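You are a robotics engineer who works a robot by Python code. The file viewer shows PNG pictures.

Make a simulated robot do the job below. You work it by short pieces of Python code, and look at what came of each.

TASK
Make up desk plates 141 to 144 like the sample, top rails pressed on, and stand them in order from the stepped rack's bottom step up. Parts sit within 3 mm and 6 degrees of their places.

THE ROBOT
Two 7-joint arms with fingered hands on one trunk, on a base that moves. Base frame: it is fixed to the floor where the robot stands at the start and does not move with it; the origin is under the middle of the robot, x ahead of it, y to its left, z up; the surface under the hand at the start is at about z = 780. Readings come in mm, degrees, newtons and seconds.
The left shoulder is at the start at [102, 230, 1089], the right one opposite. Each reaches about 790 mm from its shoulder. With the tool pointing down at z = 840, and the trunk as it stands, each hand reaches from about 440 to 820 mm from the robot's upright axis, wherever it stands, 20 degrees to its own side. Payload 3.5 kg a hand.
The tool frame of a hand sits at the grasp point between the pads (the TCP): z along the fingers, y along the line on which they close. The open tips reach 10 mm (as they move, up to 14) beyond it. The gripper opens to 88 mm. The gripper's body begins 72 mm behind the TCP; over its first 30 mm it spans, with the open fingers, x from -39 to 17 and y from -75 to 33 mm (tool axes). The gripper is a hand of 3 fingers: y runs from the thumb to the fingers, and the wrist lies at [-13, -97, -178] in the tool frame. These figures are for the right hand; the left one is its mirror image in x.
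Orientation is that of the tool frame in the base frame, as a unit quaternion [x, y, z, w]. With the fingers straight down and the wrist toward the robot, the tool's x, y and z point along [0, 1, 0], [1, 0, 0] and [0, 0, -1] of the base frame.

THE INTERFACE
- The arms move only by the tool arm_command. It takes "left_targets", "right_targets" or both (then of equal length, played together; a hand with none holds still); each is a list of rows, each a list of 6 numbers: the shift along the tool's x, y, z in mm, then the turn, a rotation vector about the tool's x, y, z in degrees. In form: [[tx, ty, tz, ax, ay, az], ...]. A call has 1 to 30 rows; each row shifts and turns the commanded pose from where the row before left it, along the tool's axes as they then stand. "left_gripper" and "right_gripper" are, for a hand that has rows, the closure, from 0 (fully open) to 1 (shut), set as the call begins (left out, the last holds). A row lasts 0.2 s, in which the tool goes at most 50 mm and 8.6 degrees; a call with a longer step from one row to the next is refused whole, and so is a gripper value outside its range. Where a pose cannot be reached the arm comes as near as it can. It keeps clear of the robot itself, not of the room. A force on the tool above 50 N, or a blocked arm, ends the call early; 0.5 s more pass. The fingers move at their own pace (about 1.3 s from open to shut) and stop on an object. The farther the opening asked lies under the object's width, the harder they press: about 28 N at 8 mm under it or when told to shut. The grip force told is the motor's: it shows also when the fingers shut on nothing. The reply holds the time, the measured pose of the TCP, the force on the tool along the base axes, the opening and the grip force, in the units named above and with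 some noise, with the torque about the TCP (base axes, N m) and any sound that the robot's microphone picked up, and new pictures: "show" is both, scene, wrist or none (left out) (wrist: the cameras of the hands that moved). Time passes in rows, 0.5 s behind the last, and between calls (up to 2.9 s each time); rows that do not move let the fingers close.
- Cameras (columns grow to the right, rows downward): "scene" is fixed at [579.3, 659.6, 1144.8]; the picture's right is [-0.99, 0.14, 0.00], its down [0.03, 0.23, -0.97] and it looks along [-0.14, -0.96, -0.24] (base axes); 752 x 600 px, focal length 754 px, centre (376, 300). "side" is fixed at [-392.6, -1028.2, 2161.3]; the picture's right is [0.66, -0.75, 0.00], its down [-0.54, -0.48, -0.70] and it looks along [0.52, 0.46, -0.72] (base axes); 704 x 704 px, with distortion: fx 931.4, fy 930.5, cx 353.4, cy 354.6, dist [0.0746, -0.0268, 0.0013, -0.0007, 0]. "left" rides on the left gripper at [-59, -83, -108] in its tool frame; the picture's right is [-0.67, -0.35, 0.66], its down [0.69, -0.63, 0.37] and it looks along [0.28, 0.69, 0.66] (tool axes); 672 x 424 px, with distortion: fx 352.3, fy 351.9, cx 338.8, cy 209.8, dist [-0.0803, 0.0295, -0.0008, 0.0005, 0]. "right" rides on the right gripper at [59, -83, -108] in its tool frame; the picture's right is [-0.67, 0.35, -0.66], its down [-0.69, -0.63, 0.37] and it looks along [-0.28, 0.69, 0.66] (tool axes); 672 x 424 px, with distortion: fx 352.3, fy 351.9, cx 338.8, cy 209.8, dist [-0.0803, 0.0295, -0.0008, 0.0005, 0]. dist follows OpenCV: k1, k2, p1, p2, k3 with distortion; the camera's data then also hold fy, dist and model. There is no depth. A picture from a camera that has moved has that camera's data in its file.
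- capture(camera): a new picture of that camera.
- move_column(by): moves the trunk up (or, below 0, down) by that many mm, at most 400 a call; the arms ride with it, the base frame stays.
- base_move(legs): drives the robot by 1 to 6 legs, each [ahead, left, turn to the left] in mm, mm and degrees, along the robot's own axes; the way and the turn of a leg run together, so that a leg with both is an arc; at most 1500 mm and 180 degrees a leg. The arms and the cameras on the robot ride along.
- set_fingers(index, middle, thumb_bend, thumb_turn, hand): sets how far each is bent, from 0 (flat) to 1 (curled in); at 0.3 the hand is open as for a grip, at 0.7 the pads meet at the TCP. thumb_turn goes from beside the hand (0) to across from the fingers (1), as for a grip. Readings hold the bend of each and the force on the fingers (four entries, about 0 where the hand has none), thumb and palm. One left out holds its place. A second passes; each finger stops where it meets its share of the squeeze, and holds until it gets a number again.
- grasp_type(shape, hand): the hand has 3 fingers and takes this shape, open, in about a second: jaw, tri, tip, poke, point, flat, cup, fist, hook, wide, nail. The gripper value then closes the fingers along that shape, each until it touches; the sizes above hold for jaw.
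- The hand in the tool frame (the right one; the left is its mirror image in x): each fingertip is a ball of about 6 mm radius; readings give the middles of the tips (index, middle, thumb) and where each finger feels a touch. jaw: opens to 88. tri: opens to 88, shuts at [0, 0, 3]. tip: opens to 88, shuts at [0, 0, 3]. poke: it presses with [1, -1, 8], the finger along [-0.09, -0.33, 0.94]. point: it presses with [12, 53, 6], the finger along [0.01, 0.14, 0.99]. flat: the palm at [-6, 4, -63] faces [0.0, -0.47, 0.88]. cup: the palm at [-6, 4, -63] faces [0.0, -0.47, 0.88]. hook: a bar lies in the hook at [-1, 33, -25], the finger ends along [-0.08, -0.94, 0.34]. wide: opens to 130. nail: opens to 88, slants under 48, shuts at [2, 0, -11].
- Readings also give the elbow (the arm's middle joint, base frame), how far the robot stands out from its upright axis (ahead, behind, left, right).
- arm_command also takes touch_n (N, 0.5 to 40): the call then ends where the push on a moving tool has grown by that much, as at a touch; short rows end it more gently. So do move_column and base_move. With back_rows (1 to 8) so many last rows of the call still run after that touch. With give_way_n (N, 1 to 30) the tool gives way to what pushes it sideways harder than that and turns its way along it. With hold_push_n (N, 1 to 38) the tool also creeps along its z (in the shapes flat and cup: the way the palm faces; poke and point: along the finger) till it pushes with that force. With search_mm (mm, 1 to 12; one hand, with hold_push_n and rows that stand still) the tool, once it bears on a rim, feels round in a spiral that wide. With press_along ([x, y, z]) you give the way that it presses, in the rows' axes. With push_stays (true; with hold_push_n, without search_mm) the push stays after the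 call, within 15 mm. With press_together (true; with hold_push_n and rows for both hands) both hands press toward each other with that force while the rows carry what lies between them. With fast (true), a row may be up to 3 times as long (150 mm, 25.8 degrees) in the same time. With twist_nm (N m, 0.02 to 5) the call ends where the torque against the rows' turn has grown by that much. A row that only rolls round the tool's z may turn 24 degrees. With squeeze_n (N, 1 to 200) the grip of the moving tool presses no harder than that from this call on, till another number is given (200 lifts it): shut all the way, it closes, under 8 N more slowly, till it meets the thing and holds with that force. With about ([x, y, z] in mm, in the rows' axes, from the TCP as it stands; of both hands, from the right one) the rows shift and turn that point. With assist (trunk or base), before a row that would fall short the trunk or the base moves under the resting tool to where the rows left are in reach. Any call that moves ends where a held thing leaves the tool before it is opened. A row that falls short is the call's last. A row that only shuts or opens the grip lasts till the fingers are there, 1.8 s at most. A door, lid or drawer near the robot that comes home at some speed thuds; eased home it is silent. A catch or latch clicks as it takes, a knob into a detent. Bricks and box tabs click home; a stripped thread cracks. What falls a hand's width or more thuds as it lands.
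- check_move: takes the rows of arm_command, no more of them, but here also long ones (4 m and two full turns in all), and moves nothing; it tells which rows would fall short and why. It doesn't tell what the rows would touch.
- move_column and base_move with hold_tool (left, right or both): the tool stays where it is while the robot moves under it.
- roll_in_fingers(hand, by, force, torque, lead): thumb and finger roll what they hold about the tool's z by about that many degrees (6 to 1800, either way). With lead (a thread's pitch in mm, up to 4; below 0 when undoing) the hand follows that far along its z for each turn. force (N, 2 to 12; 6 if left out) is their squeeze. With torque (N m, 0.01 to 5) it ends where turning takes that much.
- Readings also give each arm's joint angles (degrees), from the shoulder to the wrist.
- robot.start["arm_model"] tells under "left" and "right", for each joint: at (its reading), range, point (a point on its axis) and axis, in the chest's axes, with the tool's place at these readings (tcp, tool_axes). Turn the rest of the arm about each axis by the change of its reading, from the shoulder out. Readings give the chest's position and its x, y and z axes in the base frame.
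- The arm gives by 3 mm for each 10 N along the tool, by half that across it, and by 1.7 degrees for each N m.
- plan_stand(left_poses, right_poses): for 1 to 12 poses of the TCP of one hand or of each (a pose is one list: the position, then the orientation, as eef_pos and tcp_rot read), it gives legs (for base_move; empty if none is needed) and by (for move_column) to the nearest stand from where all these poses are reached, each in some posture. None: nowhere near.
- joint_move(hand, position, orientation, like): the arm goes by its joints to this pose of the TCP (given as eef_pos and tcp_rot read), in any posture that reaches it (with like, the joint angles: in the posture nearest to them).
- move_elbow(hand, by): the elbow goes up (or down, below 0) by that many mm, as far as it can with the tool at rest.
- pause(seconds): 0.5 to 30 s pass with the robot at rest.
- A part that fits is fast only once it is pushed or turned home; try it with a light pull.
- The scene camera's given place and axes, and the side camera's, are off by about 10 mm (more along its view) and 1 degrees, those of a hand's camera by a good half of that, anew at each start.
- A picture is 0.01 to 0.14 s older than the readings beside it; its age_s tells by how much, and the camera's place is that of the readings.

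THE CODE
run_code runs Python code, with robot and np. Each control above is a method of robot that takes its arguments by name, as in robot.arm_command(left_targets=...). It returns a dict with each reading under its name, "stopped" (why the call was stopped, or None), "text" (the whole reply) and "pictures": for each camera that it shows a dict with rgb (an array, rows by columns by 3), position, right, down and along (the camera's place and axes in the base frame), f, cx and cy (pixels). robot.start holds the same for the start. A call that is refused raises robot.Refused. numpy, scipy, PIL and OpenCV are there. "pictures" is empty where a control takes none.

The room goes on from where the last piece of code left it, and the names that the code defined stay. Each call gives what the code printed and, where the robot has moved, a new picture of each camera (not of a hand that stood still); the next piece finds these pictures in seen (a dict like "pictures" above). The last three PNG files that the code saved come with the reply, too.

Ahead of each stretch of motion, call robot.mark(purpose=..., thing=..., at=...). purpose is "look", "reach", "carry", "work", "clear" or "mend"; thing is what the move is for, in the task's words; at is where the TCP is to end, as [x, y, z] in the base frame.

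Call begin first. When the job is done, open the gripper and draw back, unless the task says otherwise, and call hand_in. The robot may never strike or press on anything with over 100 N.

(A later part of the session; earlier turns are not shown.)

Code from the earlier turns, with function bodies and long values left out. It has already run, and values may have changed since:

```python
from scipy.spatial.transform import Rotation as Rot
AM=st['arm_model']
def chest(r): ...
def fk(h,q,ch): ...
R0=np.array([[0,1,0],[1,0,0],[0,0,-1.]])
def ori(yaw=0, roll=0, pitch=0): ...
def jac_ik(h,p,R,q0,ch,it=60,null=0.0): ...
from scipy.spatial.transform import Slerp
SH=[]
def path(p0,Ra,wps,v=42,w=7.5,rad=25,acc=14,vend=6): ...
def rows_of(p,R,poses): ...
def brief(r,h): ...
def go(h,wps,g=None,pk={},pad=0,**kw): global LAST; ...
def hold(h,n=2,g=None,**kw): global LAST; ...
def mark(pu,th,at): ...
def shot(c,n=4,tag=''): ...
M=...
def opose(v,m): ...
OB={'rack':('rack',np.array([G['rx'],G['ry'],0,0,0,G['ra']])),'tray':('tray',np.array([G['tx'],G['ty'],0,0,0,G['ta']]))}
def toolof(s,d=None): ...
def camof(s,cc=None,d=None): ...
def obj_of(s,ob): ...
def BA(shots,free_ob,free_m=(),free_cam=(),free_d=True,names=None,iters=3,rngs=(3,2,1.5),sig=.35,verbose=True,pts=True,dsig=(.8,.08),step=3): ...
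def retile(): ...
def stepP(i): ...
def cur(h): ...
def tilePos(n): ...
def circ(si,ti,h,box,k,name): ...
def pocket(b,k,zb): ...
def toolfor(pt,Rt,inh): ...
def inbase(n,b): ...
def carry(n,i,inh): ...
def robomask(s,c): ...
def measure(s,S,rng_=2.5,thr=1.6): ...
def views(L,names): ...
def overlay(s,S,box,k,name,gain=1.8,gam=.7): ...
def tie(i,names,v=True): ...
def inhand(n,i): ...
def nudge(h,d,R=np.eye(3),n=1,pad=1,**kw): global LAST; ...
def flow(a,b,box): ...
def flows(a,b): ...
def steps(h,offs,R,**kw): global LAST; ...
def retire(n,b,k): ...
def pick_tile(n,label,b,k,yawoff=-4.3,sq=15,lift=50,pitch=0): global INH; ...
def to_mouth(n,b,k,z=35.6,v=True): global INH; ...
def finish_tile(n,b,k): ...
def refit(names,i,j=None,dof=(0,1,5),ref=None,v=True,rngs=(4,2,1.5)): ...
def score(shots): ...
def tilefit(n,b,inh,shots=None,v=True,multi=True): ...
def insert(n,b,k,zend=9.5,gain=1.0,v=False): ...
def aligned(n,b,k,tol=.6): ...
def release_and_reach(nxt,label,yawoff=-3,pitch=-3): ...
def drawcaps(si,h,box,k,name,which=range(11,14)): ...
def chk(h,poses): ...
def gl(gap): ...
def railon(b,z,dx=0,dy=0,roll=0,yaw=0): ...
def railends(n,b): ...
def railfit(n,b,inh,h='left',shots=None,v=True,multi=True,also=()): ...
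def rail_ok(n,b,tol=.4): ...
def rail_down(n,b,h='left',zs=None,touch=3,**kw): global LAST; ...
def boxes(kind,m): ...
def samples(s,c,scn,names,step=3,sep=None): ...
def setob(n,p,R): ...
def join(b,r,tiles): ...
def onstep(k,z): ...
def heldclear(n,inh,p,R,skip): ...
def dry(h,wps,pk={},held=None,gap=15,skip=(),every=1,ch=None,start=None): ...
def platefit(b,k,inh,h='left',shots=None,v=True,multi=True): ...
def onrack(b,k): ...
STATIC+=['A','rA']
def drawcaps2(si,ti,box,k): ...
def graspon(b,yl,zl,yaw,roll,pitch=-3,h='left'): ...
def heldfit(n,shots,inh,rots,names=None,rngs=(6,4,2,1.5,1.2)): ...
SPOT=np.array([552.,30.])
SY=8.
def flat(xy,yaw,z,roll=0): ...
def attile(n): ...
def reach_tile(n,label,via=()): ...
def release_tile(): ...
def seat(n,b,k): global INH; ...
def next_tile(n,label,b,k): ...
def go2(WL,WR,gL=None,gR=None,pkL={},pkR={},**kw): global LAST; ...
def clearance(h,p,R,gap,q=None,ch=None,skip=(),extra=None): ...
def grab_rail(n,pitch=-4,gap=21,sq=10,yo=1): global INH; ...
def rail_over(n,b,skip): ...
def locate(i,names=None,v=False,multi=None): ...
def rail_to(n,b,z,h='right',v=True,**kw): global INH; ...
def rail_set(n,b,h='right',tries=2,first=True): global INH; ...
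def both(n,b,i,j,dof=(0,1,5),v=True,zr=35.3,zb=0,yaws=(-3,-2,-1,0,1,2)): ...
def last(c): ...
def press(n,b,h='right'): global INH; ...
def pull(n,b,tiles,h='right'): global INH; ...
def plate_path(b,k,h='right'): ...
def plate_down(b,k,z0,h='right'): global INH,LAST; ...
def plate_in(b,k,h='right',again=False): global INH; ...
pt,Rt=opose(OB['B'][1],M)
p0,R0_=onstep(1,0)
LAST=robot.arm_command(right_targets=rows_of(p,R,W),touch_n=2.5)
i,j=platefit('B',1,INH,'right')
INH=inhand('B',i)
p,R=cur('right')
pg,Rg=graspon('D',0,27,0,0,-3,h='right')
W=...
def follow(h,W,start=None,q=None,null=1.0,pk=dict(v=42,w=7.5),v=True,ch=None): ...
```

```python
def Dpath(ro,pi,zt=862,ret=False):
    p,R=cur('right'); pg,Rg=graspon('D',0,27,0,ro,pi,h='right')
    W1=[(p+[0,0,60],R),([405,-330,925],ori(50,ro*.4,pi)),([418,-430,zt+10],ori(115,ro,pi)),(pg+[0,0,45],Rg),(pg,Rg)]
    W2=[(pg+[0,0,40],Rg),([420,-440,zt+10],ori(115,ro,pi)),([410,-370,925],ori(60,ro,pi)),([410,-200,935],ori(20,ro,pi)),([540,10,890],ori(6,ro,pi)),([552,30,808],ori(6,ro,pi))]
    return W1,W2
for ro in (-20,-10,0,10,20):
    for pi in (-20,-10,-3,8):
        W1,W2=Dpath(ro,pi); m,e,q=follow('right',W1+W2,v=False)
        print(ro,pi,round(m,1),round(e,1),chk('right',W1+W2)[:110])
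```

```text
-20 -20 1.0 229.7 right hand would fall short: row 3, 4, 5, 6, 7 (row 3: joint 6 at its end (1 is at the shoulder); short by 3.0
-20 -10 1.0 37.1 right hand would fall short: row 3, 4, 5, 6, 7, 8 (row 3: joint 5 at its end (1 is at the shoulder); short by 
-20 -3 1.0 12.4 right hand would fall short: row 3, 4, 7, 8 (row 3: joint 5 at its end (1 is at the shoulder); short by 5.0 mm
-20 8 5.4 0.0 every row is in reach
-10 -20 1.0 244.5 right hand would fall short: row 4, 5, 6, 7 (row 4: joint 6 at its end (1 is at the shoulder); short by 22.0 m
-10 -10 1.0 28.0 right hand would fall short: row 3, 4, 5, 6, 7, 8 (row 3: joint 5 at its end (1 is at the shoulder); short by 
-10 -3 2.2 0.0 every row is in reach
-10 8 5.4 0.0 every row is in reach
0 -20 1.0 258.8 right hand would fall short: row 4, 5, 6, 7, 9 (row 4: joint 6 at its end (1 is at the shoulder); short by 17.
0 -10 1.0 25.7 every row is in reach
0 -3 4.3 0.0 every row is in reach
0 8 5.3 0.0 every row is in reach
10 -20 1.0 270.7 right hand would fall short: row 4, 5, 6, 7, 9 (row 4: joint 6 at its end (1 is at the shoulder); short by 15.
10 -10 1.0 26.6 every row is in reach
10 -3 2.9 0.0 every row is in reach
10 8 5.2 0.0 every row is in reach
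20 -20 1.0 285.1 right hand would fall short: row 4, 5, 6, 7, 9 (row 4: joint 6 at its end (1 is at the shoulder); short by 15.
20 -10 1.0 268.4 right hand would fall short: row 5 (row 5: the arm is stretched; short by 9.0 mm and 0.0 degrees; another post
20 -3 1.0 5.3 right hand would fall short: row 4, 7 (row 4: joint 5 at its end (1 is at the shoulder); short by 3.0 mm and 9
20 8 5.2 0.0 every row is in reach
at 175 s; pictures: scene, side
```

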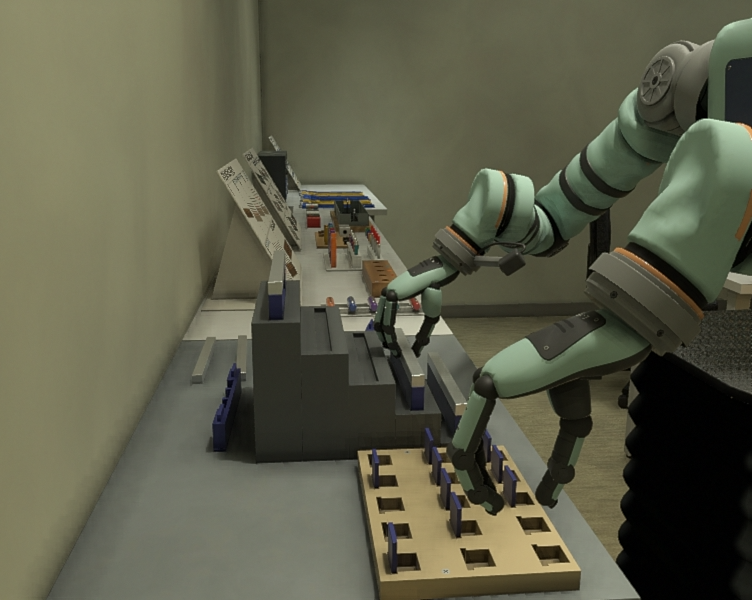

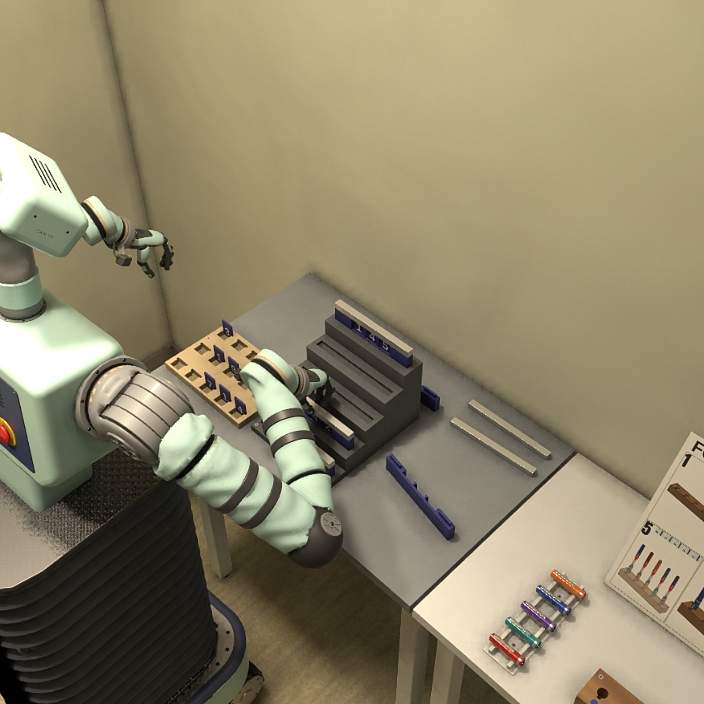

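```python
print(boxes('base',M).round(1).tolist()); print({k:round(float(v),2) for k,v in M.items()})
i=last('side'); print([ (k,s['cam']) for k,s in enumerate(SH)][-8:])
```

```text
[[[-6.9, -49.8, 0.0], [6.9, 49.8, 4.0]], [[2.3, -49.8, 4.0], [6.9, 49.8, 33.4]], [[-6.9, 49.8, 0.0], [6.9, 94.3, 33.4]], [[-6.9, -94.3, 0.0], [6.9, -49.8, 33.4]], [[-1.9, 58.2, 33.4], [1.9, 89.7, 42.2]], [[-1.9, -89.7, 33.4], [1.9, -58.2, 42.2]], [[-2.4, -18.6, 4.0], [2.3, -15.7, 33.4]], [[-4.7, -20.9, 4.0], [-2.4, -13.5, 33.4]], [[-2.4, 15.7, 4.0], [2.3, 18.6, 33.4]], [[-4.7, 13.5, 4.0], [-2.4, 20.9, 33.4]], [[-4.7, 47.8, 4.0], [-2.4, 49.8, 33.4]], [[-4.7, -49.8, 4.0], [-2.4, -47.8, 33.4]]]
{'zt': 778.14, 'D': 50.22, 'H': 35.27, 'h0': 15.1, 'W': 208.65, 'gw': 15.65, 'gl': 190.49, 'gd': 6.47, 'tX': 158.59, 'tY': 233.5, 'tH': 17.73, 'hL': 188.56, 'hW': 13.81, 'hH': 33.36, 'fz': 3.98, 'xb': 2.33, 'xf': -2.45, 'xl': -4.72, 'pp': 34.33, 'web': 2.96, 'lip': 7.4, 'ye': 49.81, 'rw': 3.83, 'rh': 8.88, 'r0': 58.18, 'r1': 89.7, 'rL': 188.67, 'rW': 14.21, 'rH': 12.83, 'tw': 29.68, 'tt': 3.56, 'th': 39.7, 'ttop': 44.6}
[(133, 'right'), (134, 'scene'), (135, 'right'), (136, 'scene'), (137, 'right'), (138, 'scene'), (139, 'right'), (140, 'scene')]
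at 175 s; pictures: none, as the robot has not moved
```

```python
def wallgrasp(b,yl=0,zl=25.5,pitch=1,roll=0,yaw=0):
    p,R=opose(OB[b][1],M); Rg=ori(OB[b][1][5]+yaw,roll,pitch)
    return p+R@[4.6,yl,zl]-Rg@[-1,0,3.2],Rg
p,R=cur('right'); pg,Rg=wallgrasp('D')
W1=[(p+[-1,0,58],R),([405,-330,925],ori(50,0,0)),([418,-430,872],ori(115,0,1)),(pg+[0,0,40],Rg)]
K=dict(v=40,w=8,acc=10,rad=20,vend=5)
dry('right',W1,K,gap=20,skip=['B','rB'])
print(follow('right',W1,pk=K))
print(clearance('right',*cur('right'),20,skip=['B','rB']))
```

```text
rows 26 arm (10.2, 'rack', 0, 0) held (1000000000.0,) end q [  45   59  -37   64  153 -158  -88] 0.1
every row is in reach
0 [ 407. -208.  880.] [-1. -2. -4.] [  21.   48.  -32.  135.   50. -108.   91.] 0.0 elbow [ 147. -446.  976.]
3 [ 406. -227.  928.] [ 7. -2. -3.] [  18.   44.  -15.  138.   65. -113.   75.] 0.0 elbow [ 135. -438.  963.]
6 [ 405. -284.  926.] [31. -1. -1.] [  9.  57.  -1. 129.  84. -87.  32.] 0.0 elbow [  93. -489. 1010.]
9 [ 406. -337.  921.] [54. -0.  0.] [  9.  64.   2. 113. 111. -86.  -7.] 0.0 elbow [  91. -507. 1041.]
12 [ 411. -373.  902.] [78. -0.  0.] [  16.   64.   -3.   97.  129. -100.  -34.] 0.0 elbow [ 120. -504. 1047.]
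15 [ 415. -410.  883.] [102.  -0.   1.] [  27.   63.  -13.   80.  142. -120.  -53.] 0.0 elbow [ 160. -495. 1056.]
18 [ 418. -434.  867.] [126.   0.   1.] [  38.   64.  -28.   68.  150. -135.  -70.] 0.0 elbow [ 198. -484. 1074.]
21 [ 418. -442.  855.] [149.   0.   1.] [  48.   65.  -47.   64.  152. -138.  -91.] 0.0 elbow [ 225. -476. 1097.]
24 [ 418. -447.  847.] [164.   0.   1.] [  54.   66.  -59.   64.  150. -136. -105.] 0.0 elbow [ 237. -471. 1110.]
(np.float64(5.163814601708566), np.float64(0.037345559121563336), array([  54.65,   65.87,  -60.19,   64.32,  149.45, -134.78, -106.63]))
([(1.2, 'rack', 0), (34.1, 'rA', 8), (45.4, 'A', 8)], array([  22,   50,  -35,  134,   48, -105,   92]), 0.0)
at 175 s; pictures: scene, side
```

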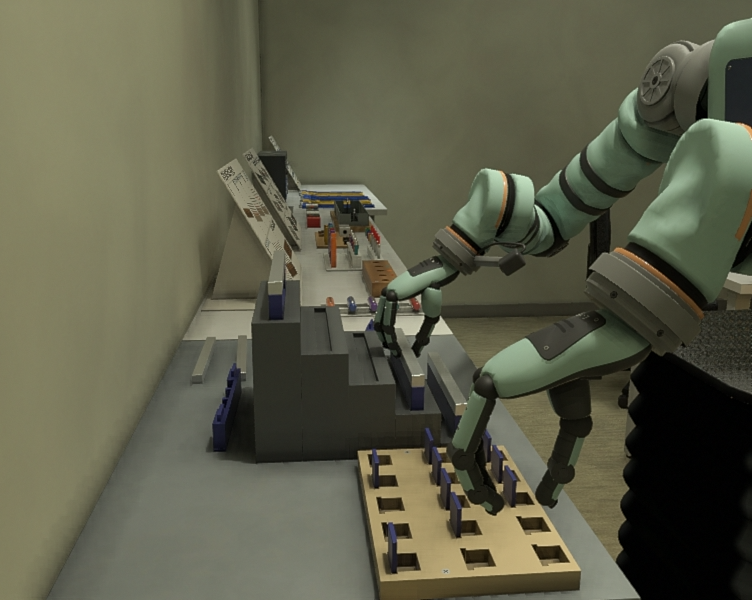

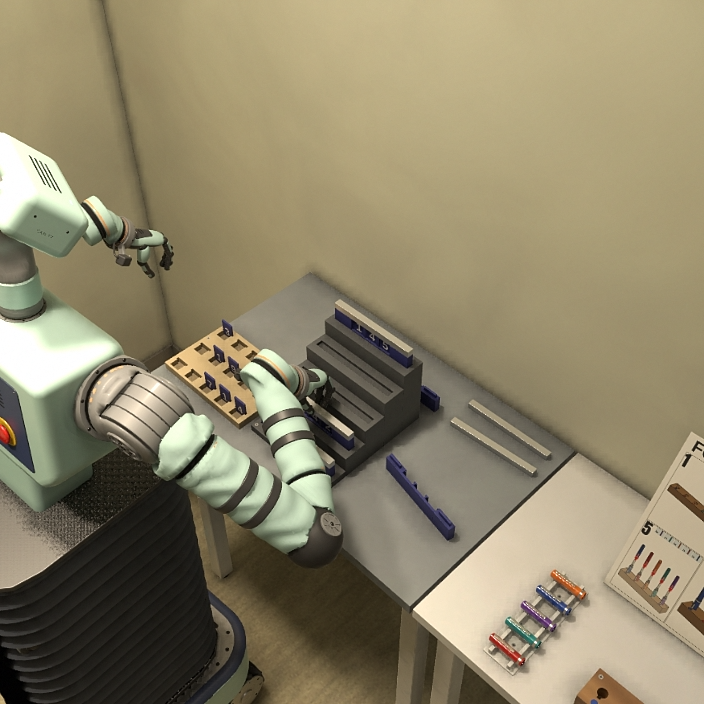

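```python
mark('clear','desk plate 142',p+[-1,0,58])
hold('right',1,g=gl(19.5))
go('right',[(p+[-1,0,25],R)],pk=dict(v=14,acc=6,vend=14))
mark('reach','base for plate 143',pg)
go('right',W1,g=gl(26),pk=dict(K,acc=14),pad=1)
STATIC+=['B','rB']
i=shot('right'); j=shot('scene')
locate(i,v=True); print(OB['D'][1]); 
views([(i,(0,0,672,424),2)],STATIC)
```

```text
r t 176.0 p [ 405.8 -208.1  871.3] ypr [-1.12 -1.74 -4.23] F [0.1, 0.1, 0.4] gap 17.3 grip 0.1 q [  21   50  -35  135   48 -106   92] 
   > left_mean force: [-0.14, -0.13, 0.03]
   > right_mean force: [0.14, -0.19, 0.45]
   > right joints allow a turn about the tool's z of: [70.0, -310.0]
r t 177.0 p [ 405.4 -206.8  895.5] ypr [-1.12 -1.74 -4.23] F [0.1, 0.1, -0.3] gap 18.4 grip 0.0 q [  23   50  -32  138   54 -112   95] 
   > right joints allow a turn about the tool's z of: [60.0, -310.0]
r t 182.5 p [ 420.  -447.4  846.4] ypr [165.21  -0.06   1.06] F [-0.8, 0.5, -0.1] gap 23.0 grip 0.0 q [  50   64  -50   66  149 -143  -99] 
   > right joints allow a turn about the tool's z of: [140.0, -90.0]
locate 141 [475, 475, 368, 357, 142] [ 0.45 -2.75 -0.82  0.21  0.17  0.03]
[ 423.19 -447.55    0.      0.      0.    165.15]
at 182 s; pictures: scene, right, side, a.png
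```

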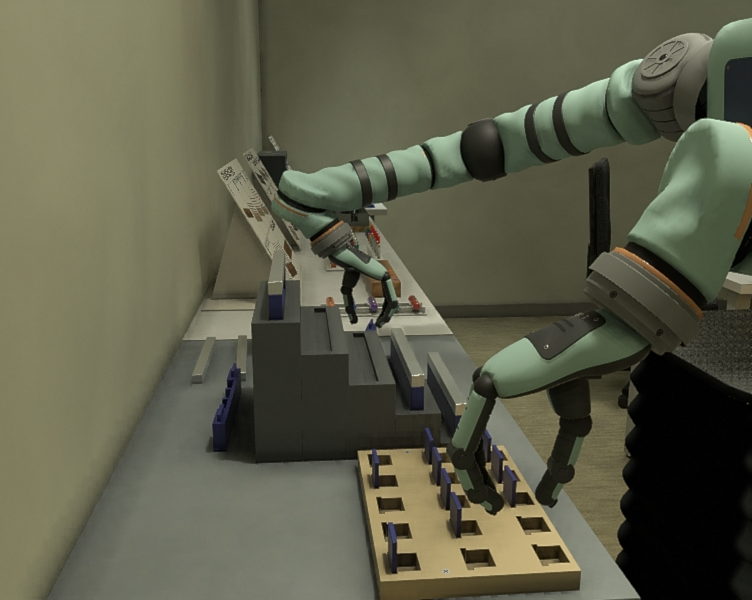

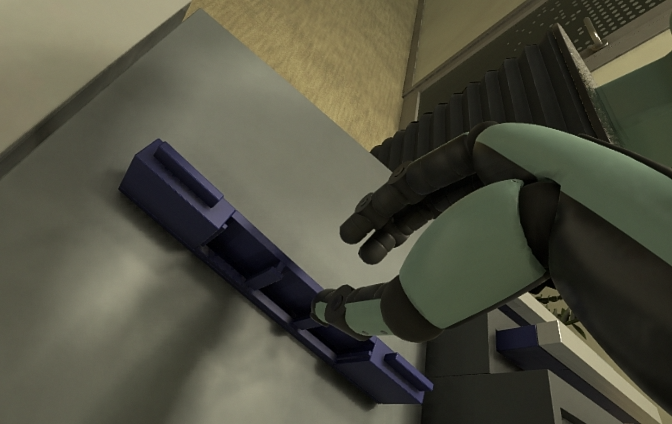

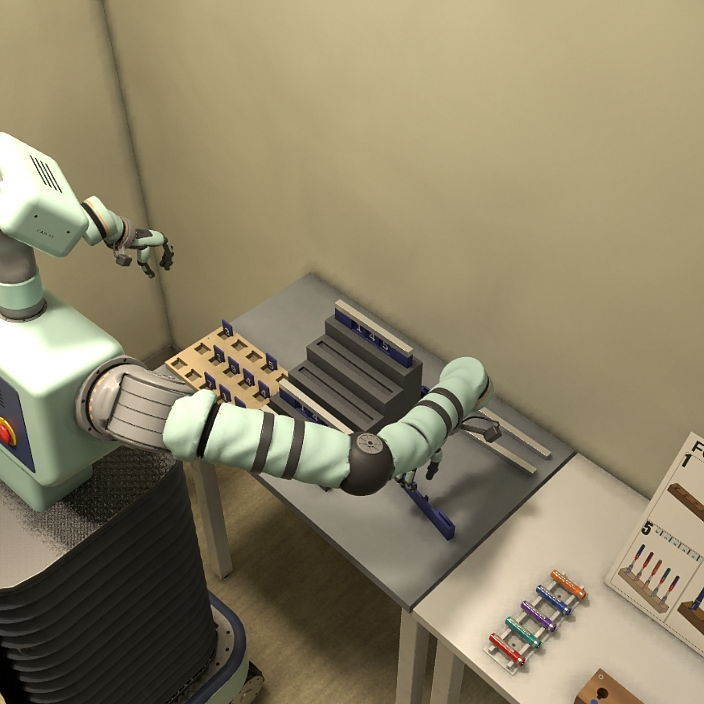

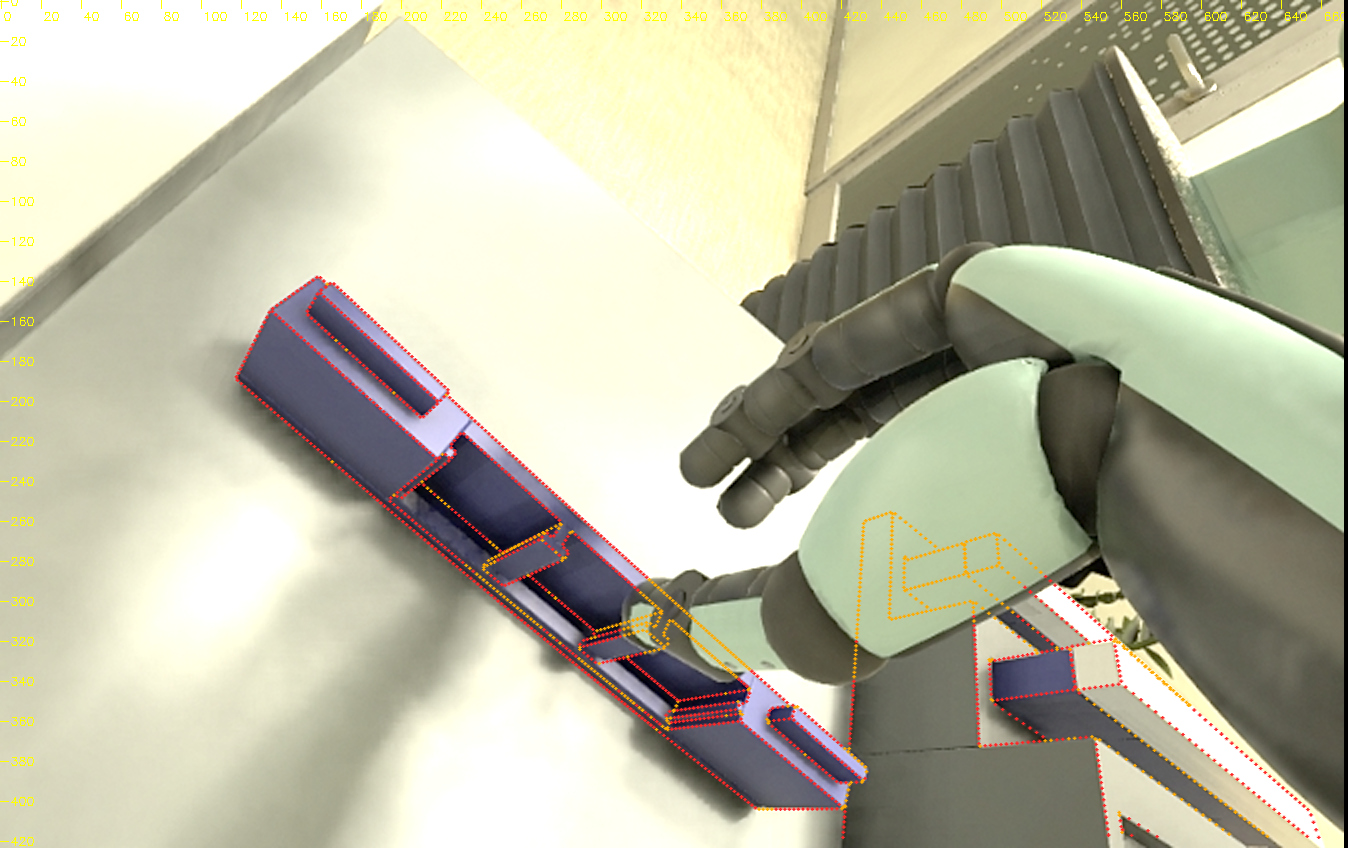

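```python
refit(['D'],i)
pg,Rg=wallgrasp('D'); print(pg, cur('right')[0])
mark('reach','base for plate 143',pg)
go('right',[(pg+[0,0,18],Rg),(pg,Rg)],pk=dict(v=10,acc=5,vend=3,rad=3))
hold('right',1,g=1.0,squeeze_n=10); print(LAST['right_fingertips'],LAST['right_finger forces'])
STATIC.remove('D'); i=shot('right'); locate(i); INH=inhand('D',i)
heldfit('D',[i],INH,[[0,0,c] for c in (-3,-1.5,0,1.5,3)]); INH=inhand('D',i); print(INH[0])
views([(i,(0,0,672,424),2)],STATIC+['D'])
```

```text
D [ 422.72 -447.33    0.      0.      0.    165.17]
[ 417.96 -447.1   806.84] [ 420.79 -449.68  844.94]
r t 183.9 p [ 416.5 -444.4  808.8] ypr [165.05  -0.13   0.96] F [-0.3, -0.1, 0.9] gap 23.0 grip 0.0 q [  46   59  -47   61  142 -140 -104] 
   > right joints allow a turn about the tool's z of: [140.0, -90.0]
r t 185.2 p [ 416.6 -444.3  809. ] ypr [165.05  -0.06   1.06] F [-0.4, -0.4, 0.3] gap 0.0 grip 10.1 q [  46   59  -47   61  142 -140 -104] 
   > left_mean force: [0.02, -0.02, 0.11]
   > right_mean force: [0.08, 0.0, 0.13]
   > right_touch: [[5.3, -1.5, 4.0], [-8.9, 0.0, 3.1], [-0.5, -5.1, 3.2]]
   > right joints allow a turn about the tool's z of: [140.0, -90.0]
[[5.5, 2.5, 4.2], [-9.6, 3.0, 2.5], [-0.5, -8.7, 3.2]] [6.4, 1.4, 0.1, 0.0, 7.8, 0.0]
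D [430, 234, 213, 145] [ 425.31 -447.37    0.14    0.1     1.19  165.36] end heights 0.30395711403821224 -0.01593018642051902
[-1.24 -6.67 29.23]
at 185 s; pictures: scene, right, side, a.png
```

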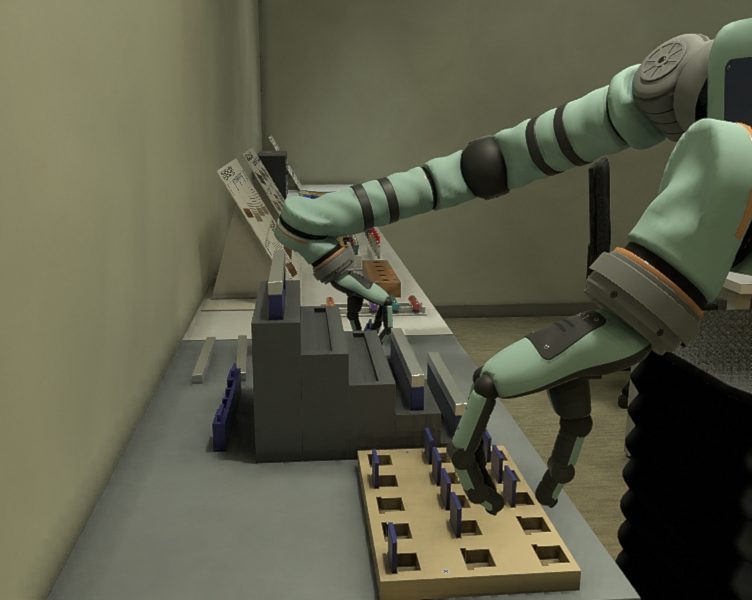

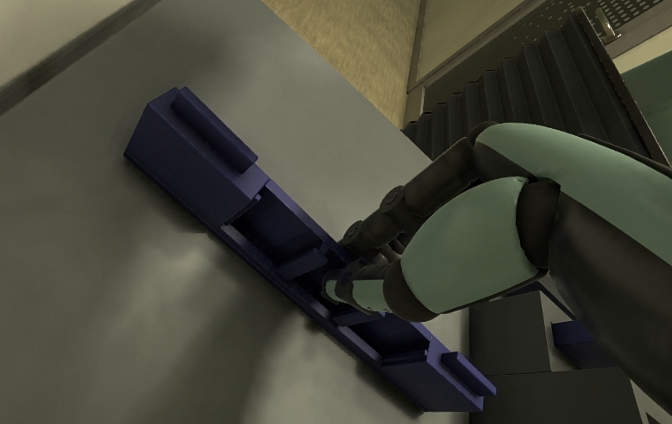

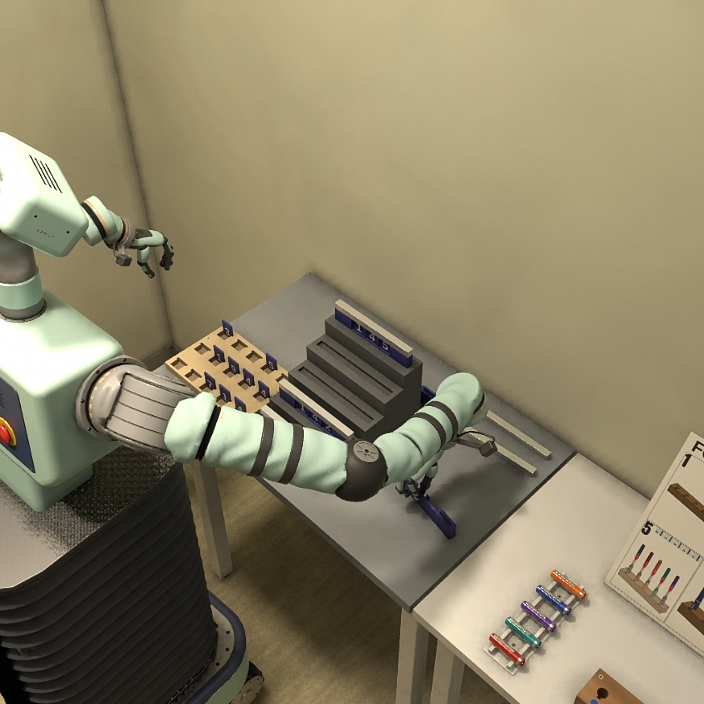

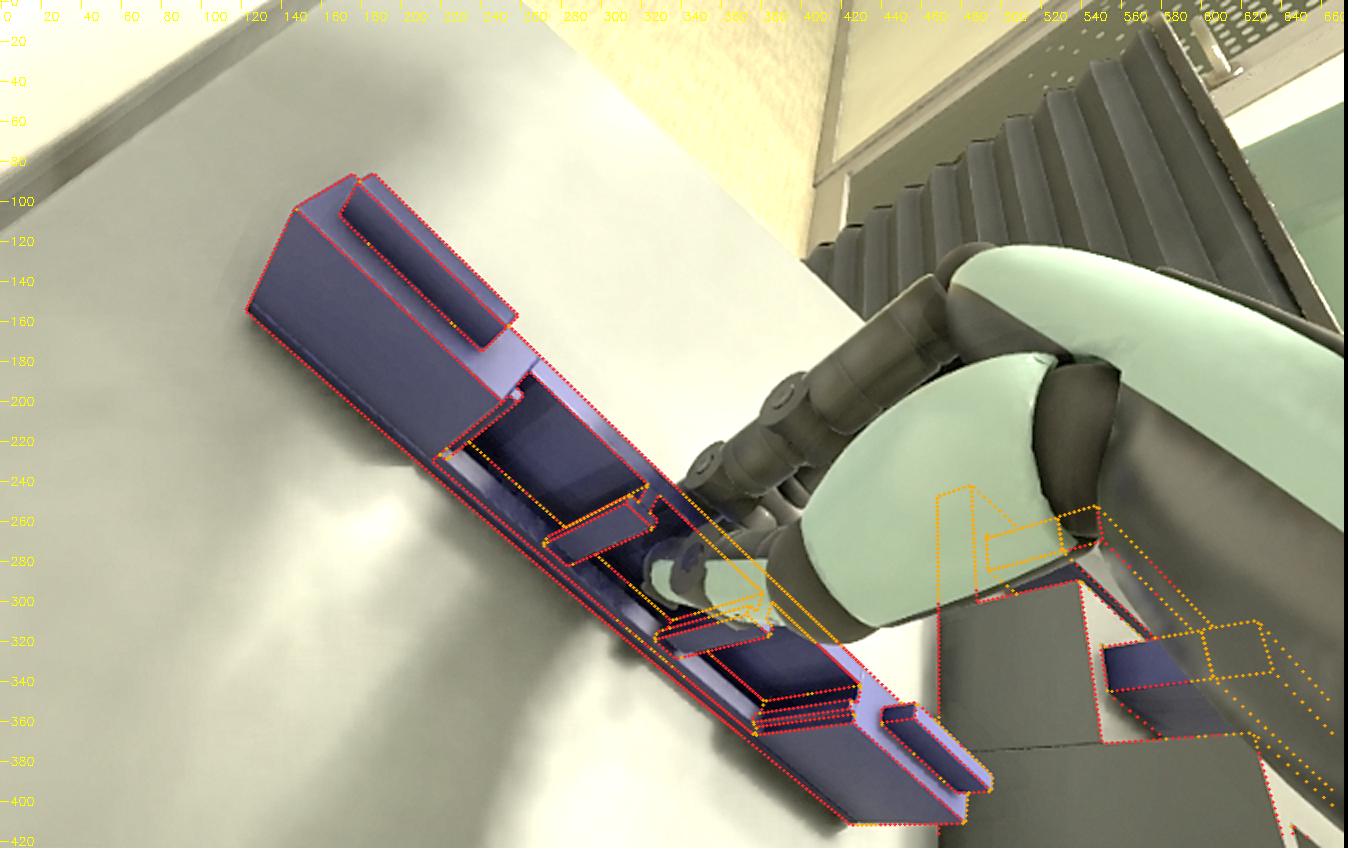

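```python
p,R=cur('right'); print(SPOT,SY)
pa,Ra=toolfor(*flat((552,30),6,10),INH)
W2=[(p+[0,0,36],R),([420,-440,872],ori(118,0,1)),([408,-385,925],ori(60,0,1)),([405,-200,935],ori(18,0,1)),([430,-60,925],ori(8,0,1)),([540,22,885],Ra),(pa+[0,0,25],Ra),(pa,Ra)]
K=dict(v=36,w=7.5,acc=8,rad=20,vend=4)
dry('right',W2,K,'D',gap=4,skip=['D']); print(chk('right',W2))
print(follow('right',W2,pk=K,v=False))
for a,b in path(p,R,W2,**K)[::2]: print(a.round(),heldclear('D',INH,a,b,['D']))
```

```text
[552.  30.] 8.0
rows 35 arm (47.5, 'rack', 5, 25) held (0.0, 'rack', 28) end q [ 65  16 -66  73  49 -82  92] 0.0
every row is in reach
every row is in reach
(np.float64(8.339996394750898), np.float64(0.010630553699575091), array([ 62.7 ,  14.48, -62.19,  72.55,  46.59, -83.1 ,  89.2 ]))
[ 418. -447.  815.] (38.5, 'rack')
[ 418. -446.  844.] (39.1, 'rack')
[ 419. -444.  853.] (45.2, 'rack')
[ 419. -442.  862.] (57.1, 'rack')
[ 420. -440.  872.] (73.1, 'rack')
[ 417. -427.  885.] (82.9, 'rack')
[ 414. -413.  898.] (93.9, 'rack')
[ 411. -399.  912.] (88.1, 'rack')
[ 408. -381.  924.] (67.0, 'rB')
[ 407. -320.  929.] (30.6, 'rB')
[ 406. -255.  932.] (30.0, 'rack')
[ 407. -189.  934.] (35.1, 'rB')
[ 419. -119.  929.] (30.2, 'rB')
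[439. -55. 922.] (27.6, 'rB')
[493. -13. 902.] (0.0, 'rack')
[543.  23. 875.] (38.7, 'rack')
[558.  32. 833.] (42.5, 'tray')
[558.  32. 817.] (42.1, 'tray')
at 185 s; pictures: scene, side
```

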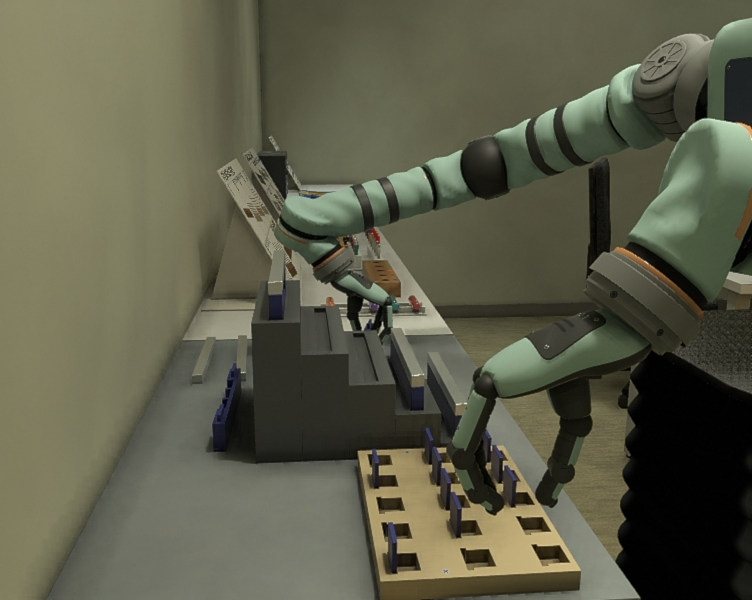

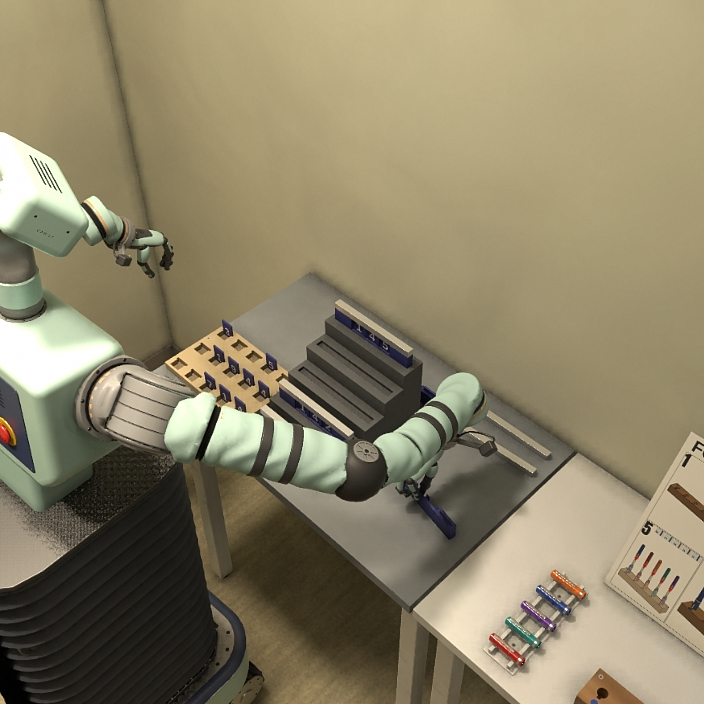

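```python
pa,Ra=toolfor(*flat((552,30),7,9),INH)
W2=[(p+[0,0,36],R),([420,-440,872],ori(118,0,1)),([408,-385,925],ori(60,0,1)),([405,-200,937],ori(18,0,1)),([440,-5,930],ori(8,0,1)),([540,32,885],Ra),(pa+[0,0,25],Ra),(pa,Ra)]
dry('right',W2,K,'D',gap=4,skip=['D']); print(chk('right',W2))
wc=min(heldclear('D',INH,a,b,['D'])[0] for a,b in path(p,R,W2,**K)); print(wc)
assert wc>22
mark('carry','base for plate 143',pa-[0,0,9])
go('right',W2,pk=K,pad=1)
i=shot('right'); j=shot('scene'); carry('D',i,INH); locate(i); 
heldfit('D',[i],INH,[[0,0,0],[2,0,0],[-2,0,0],[0,0,2],[0,0,-2],[0,3,0],[0,-3,0]]); INH=inhand('D',i); print(INH[0])
views([(i,(0,0,672,424),2)],STATIC+['D'])
```

```text
rows 36 arm (47.1, 'tray', 9, 35) held (24.0, 'rack', 28) end q [ 66  17 -68  73  50 -80  92] 0.0
every row is in reach
every row is in reach
24.0
r t 194.1 p [554.9  36.5 815.7] ypr [ 6.81 -0.41 -0.06] F [-0.3, -0.1, -0.1] gap 1.4 grip 9.6 q [ 66  16 -68  74  50 -82  92] 
   > right_touch: [[5.5, 1.4, 2.8], [-9.1, 0.8, 2.7], [-0.2, -4.1, 2.0]]
   > right joints allow a turn about the tool's z of: [60.0, -90.0]
D [178, 178, 133, 122] [549.27  35.98   5.72   0.86   0.23   5.59] end heights 7.129117404278759 4.3094807840382146
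[-0.03 -5.63 30.32]
at 194 s; pictures: scene, right, side, a.png
```

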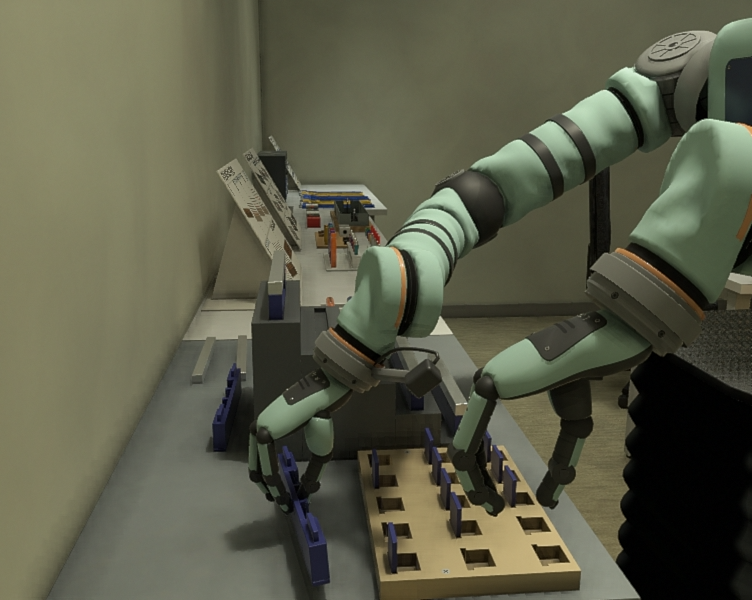

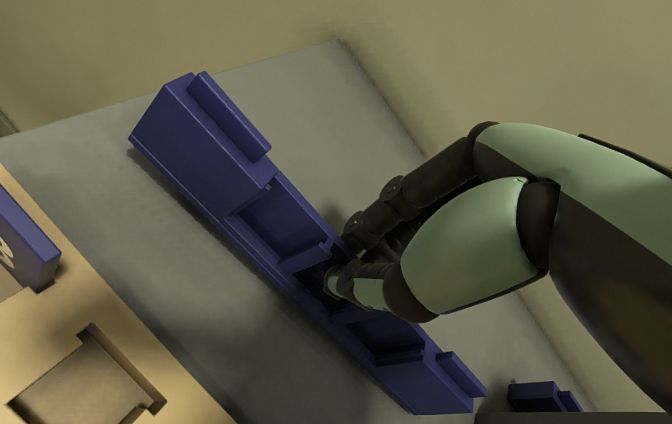

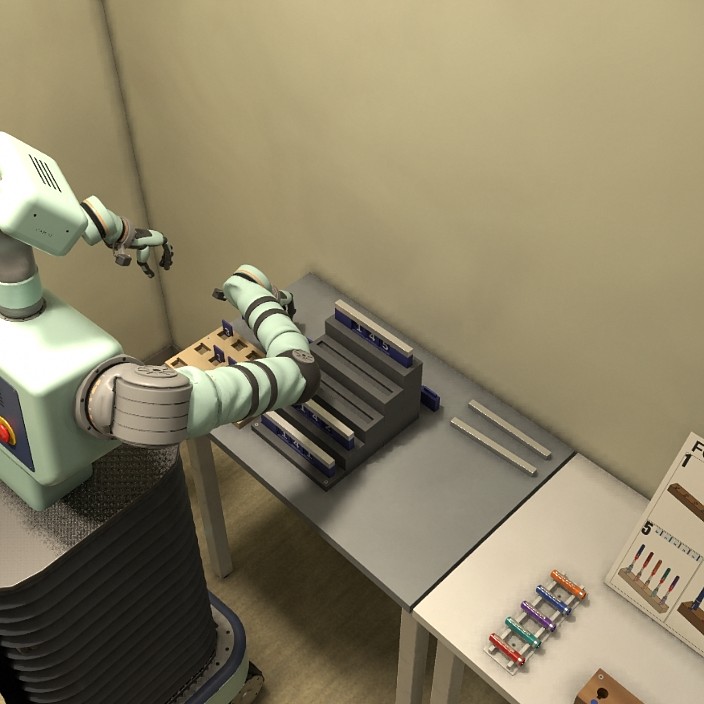

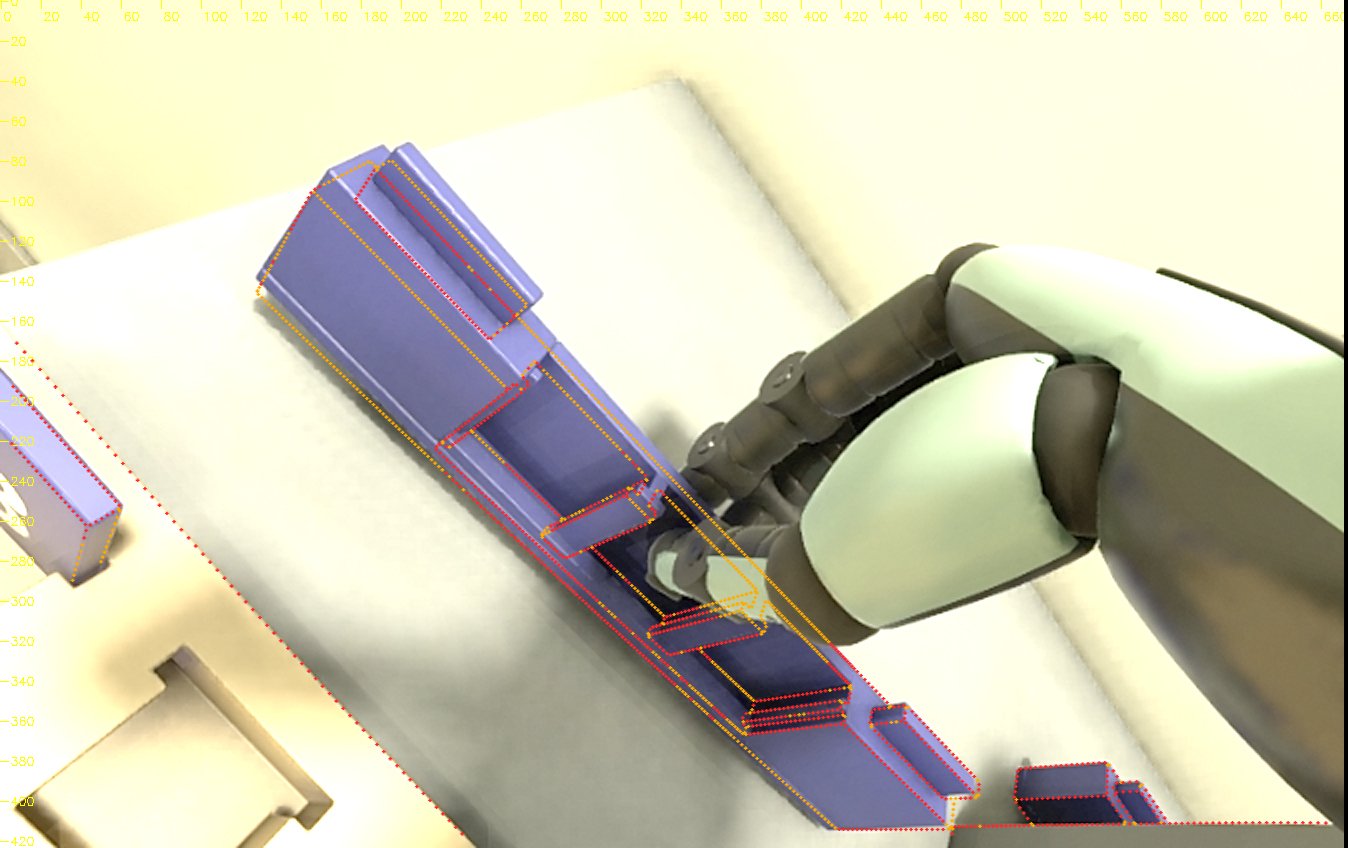

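```python
heldfit('D',[i],INH,[[a,b,c] for a in (-2,0,2) for b in (-5,0,5,10) for c in (-4,-2,0)],rngs=(8,5,3,2,1.5,1.2)); INH=inhand('D',i); print(INH[0])
u,w=camof(SH[j]).proj(np.array([552,30,800.])).astype(int)
views([(i,(52,60,502,424),2),(j,(u-50,w-80,u+50,w+75),4.5)],STATIC+['D'])
```

```text
D [477, 477, 477, 477] [547.75  36.79   7.56   3.16   3.65   5.87] end heights 12.739404001893604 2.3736134644103686
[ 0.94 -7.04 28.47]
at 194 s; pictures: a.png
```

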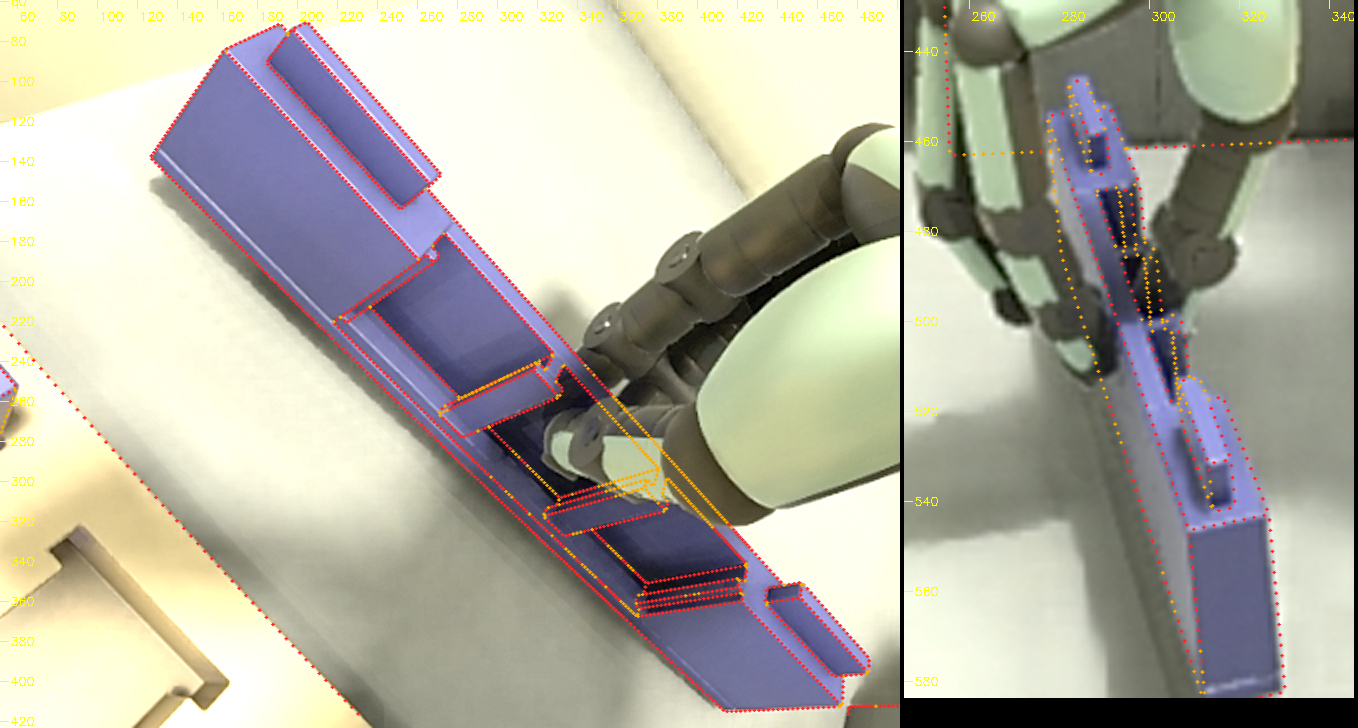

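```python
p,R=cur('right'); pt,Rt=opose(OB['D'][1],M); W=[]
pe,Re=flat((550,35),6.5,3.0)
for s in (.25,.5,.75,1): W.append(toolfor(pt+(pe-pt)*s,Slerp([0,1],Rot.from_matrix([Rt,Re]))(s).as_matrix(),INH))
for z in (1.8,.6,-.5,-1.5,-2.5,-3.5): W.append(toolfor(*flat((550,35),6.5,z),INH))
LAST=robot.arm_command(right_targets=rows_of(p,R,W),touch_n=2.0); brief(LAST,'right')
i=shot('right'); j=shot('scene'); carry('D',i,INH); locate(i)
heldfit('D',[i],INH,[[a,b,c] for a in (-1,1) for b in (-3,0,3) for c in (-2,0,2)],rngs=(8,5,3,2,1.5,1.2)); INH=inhand('D',i); print(INH[0])
views([(i,(52,60,502,424),2),(j,(u-50,w-80,u+50,w+75),4.5)],STATIC+['D'])
```

```text
r t 196.6 p [556.7  35.5 807.6] ypr [ 7.35 -3.41 -3.76] F [0.6, -0.8, 1.0] gap 1.4 grip 9.6 q [ 66  16 -71  74  44 -82  95] STOP:stopped in row 10 (right hand): the force on the tool changed by as much as was asked; the commanded pose now lies on the row's line, as far along as the tool got
   > right_touch: [[6.6, 0.3, 3.6], [-9.2, 0.7, 1.3], [1.1, -3.9, 1.8]]
   > right joints allow a turn about the tool's z of: [60.0, -100.0]
   > stopped in row 10 (right hand): the force on the tool changed by as much as was asked; the commanded pose now lies on the row's line, as far along as the tool got
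D [519, 519, 519, 519] [550.56  34.18  -1.15  -0.01  -0.17   6.31] end heights -1.1686592635195439 -1.1254794709160478
[ 1.05 -7.46 28.24]
at 197 s; pictures: scene, right, side, a.png
```

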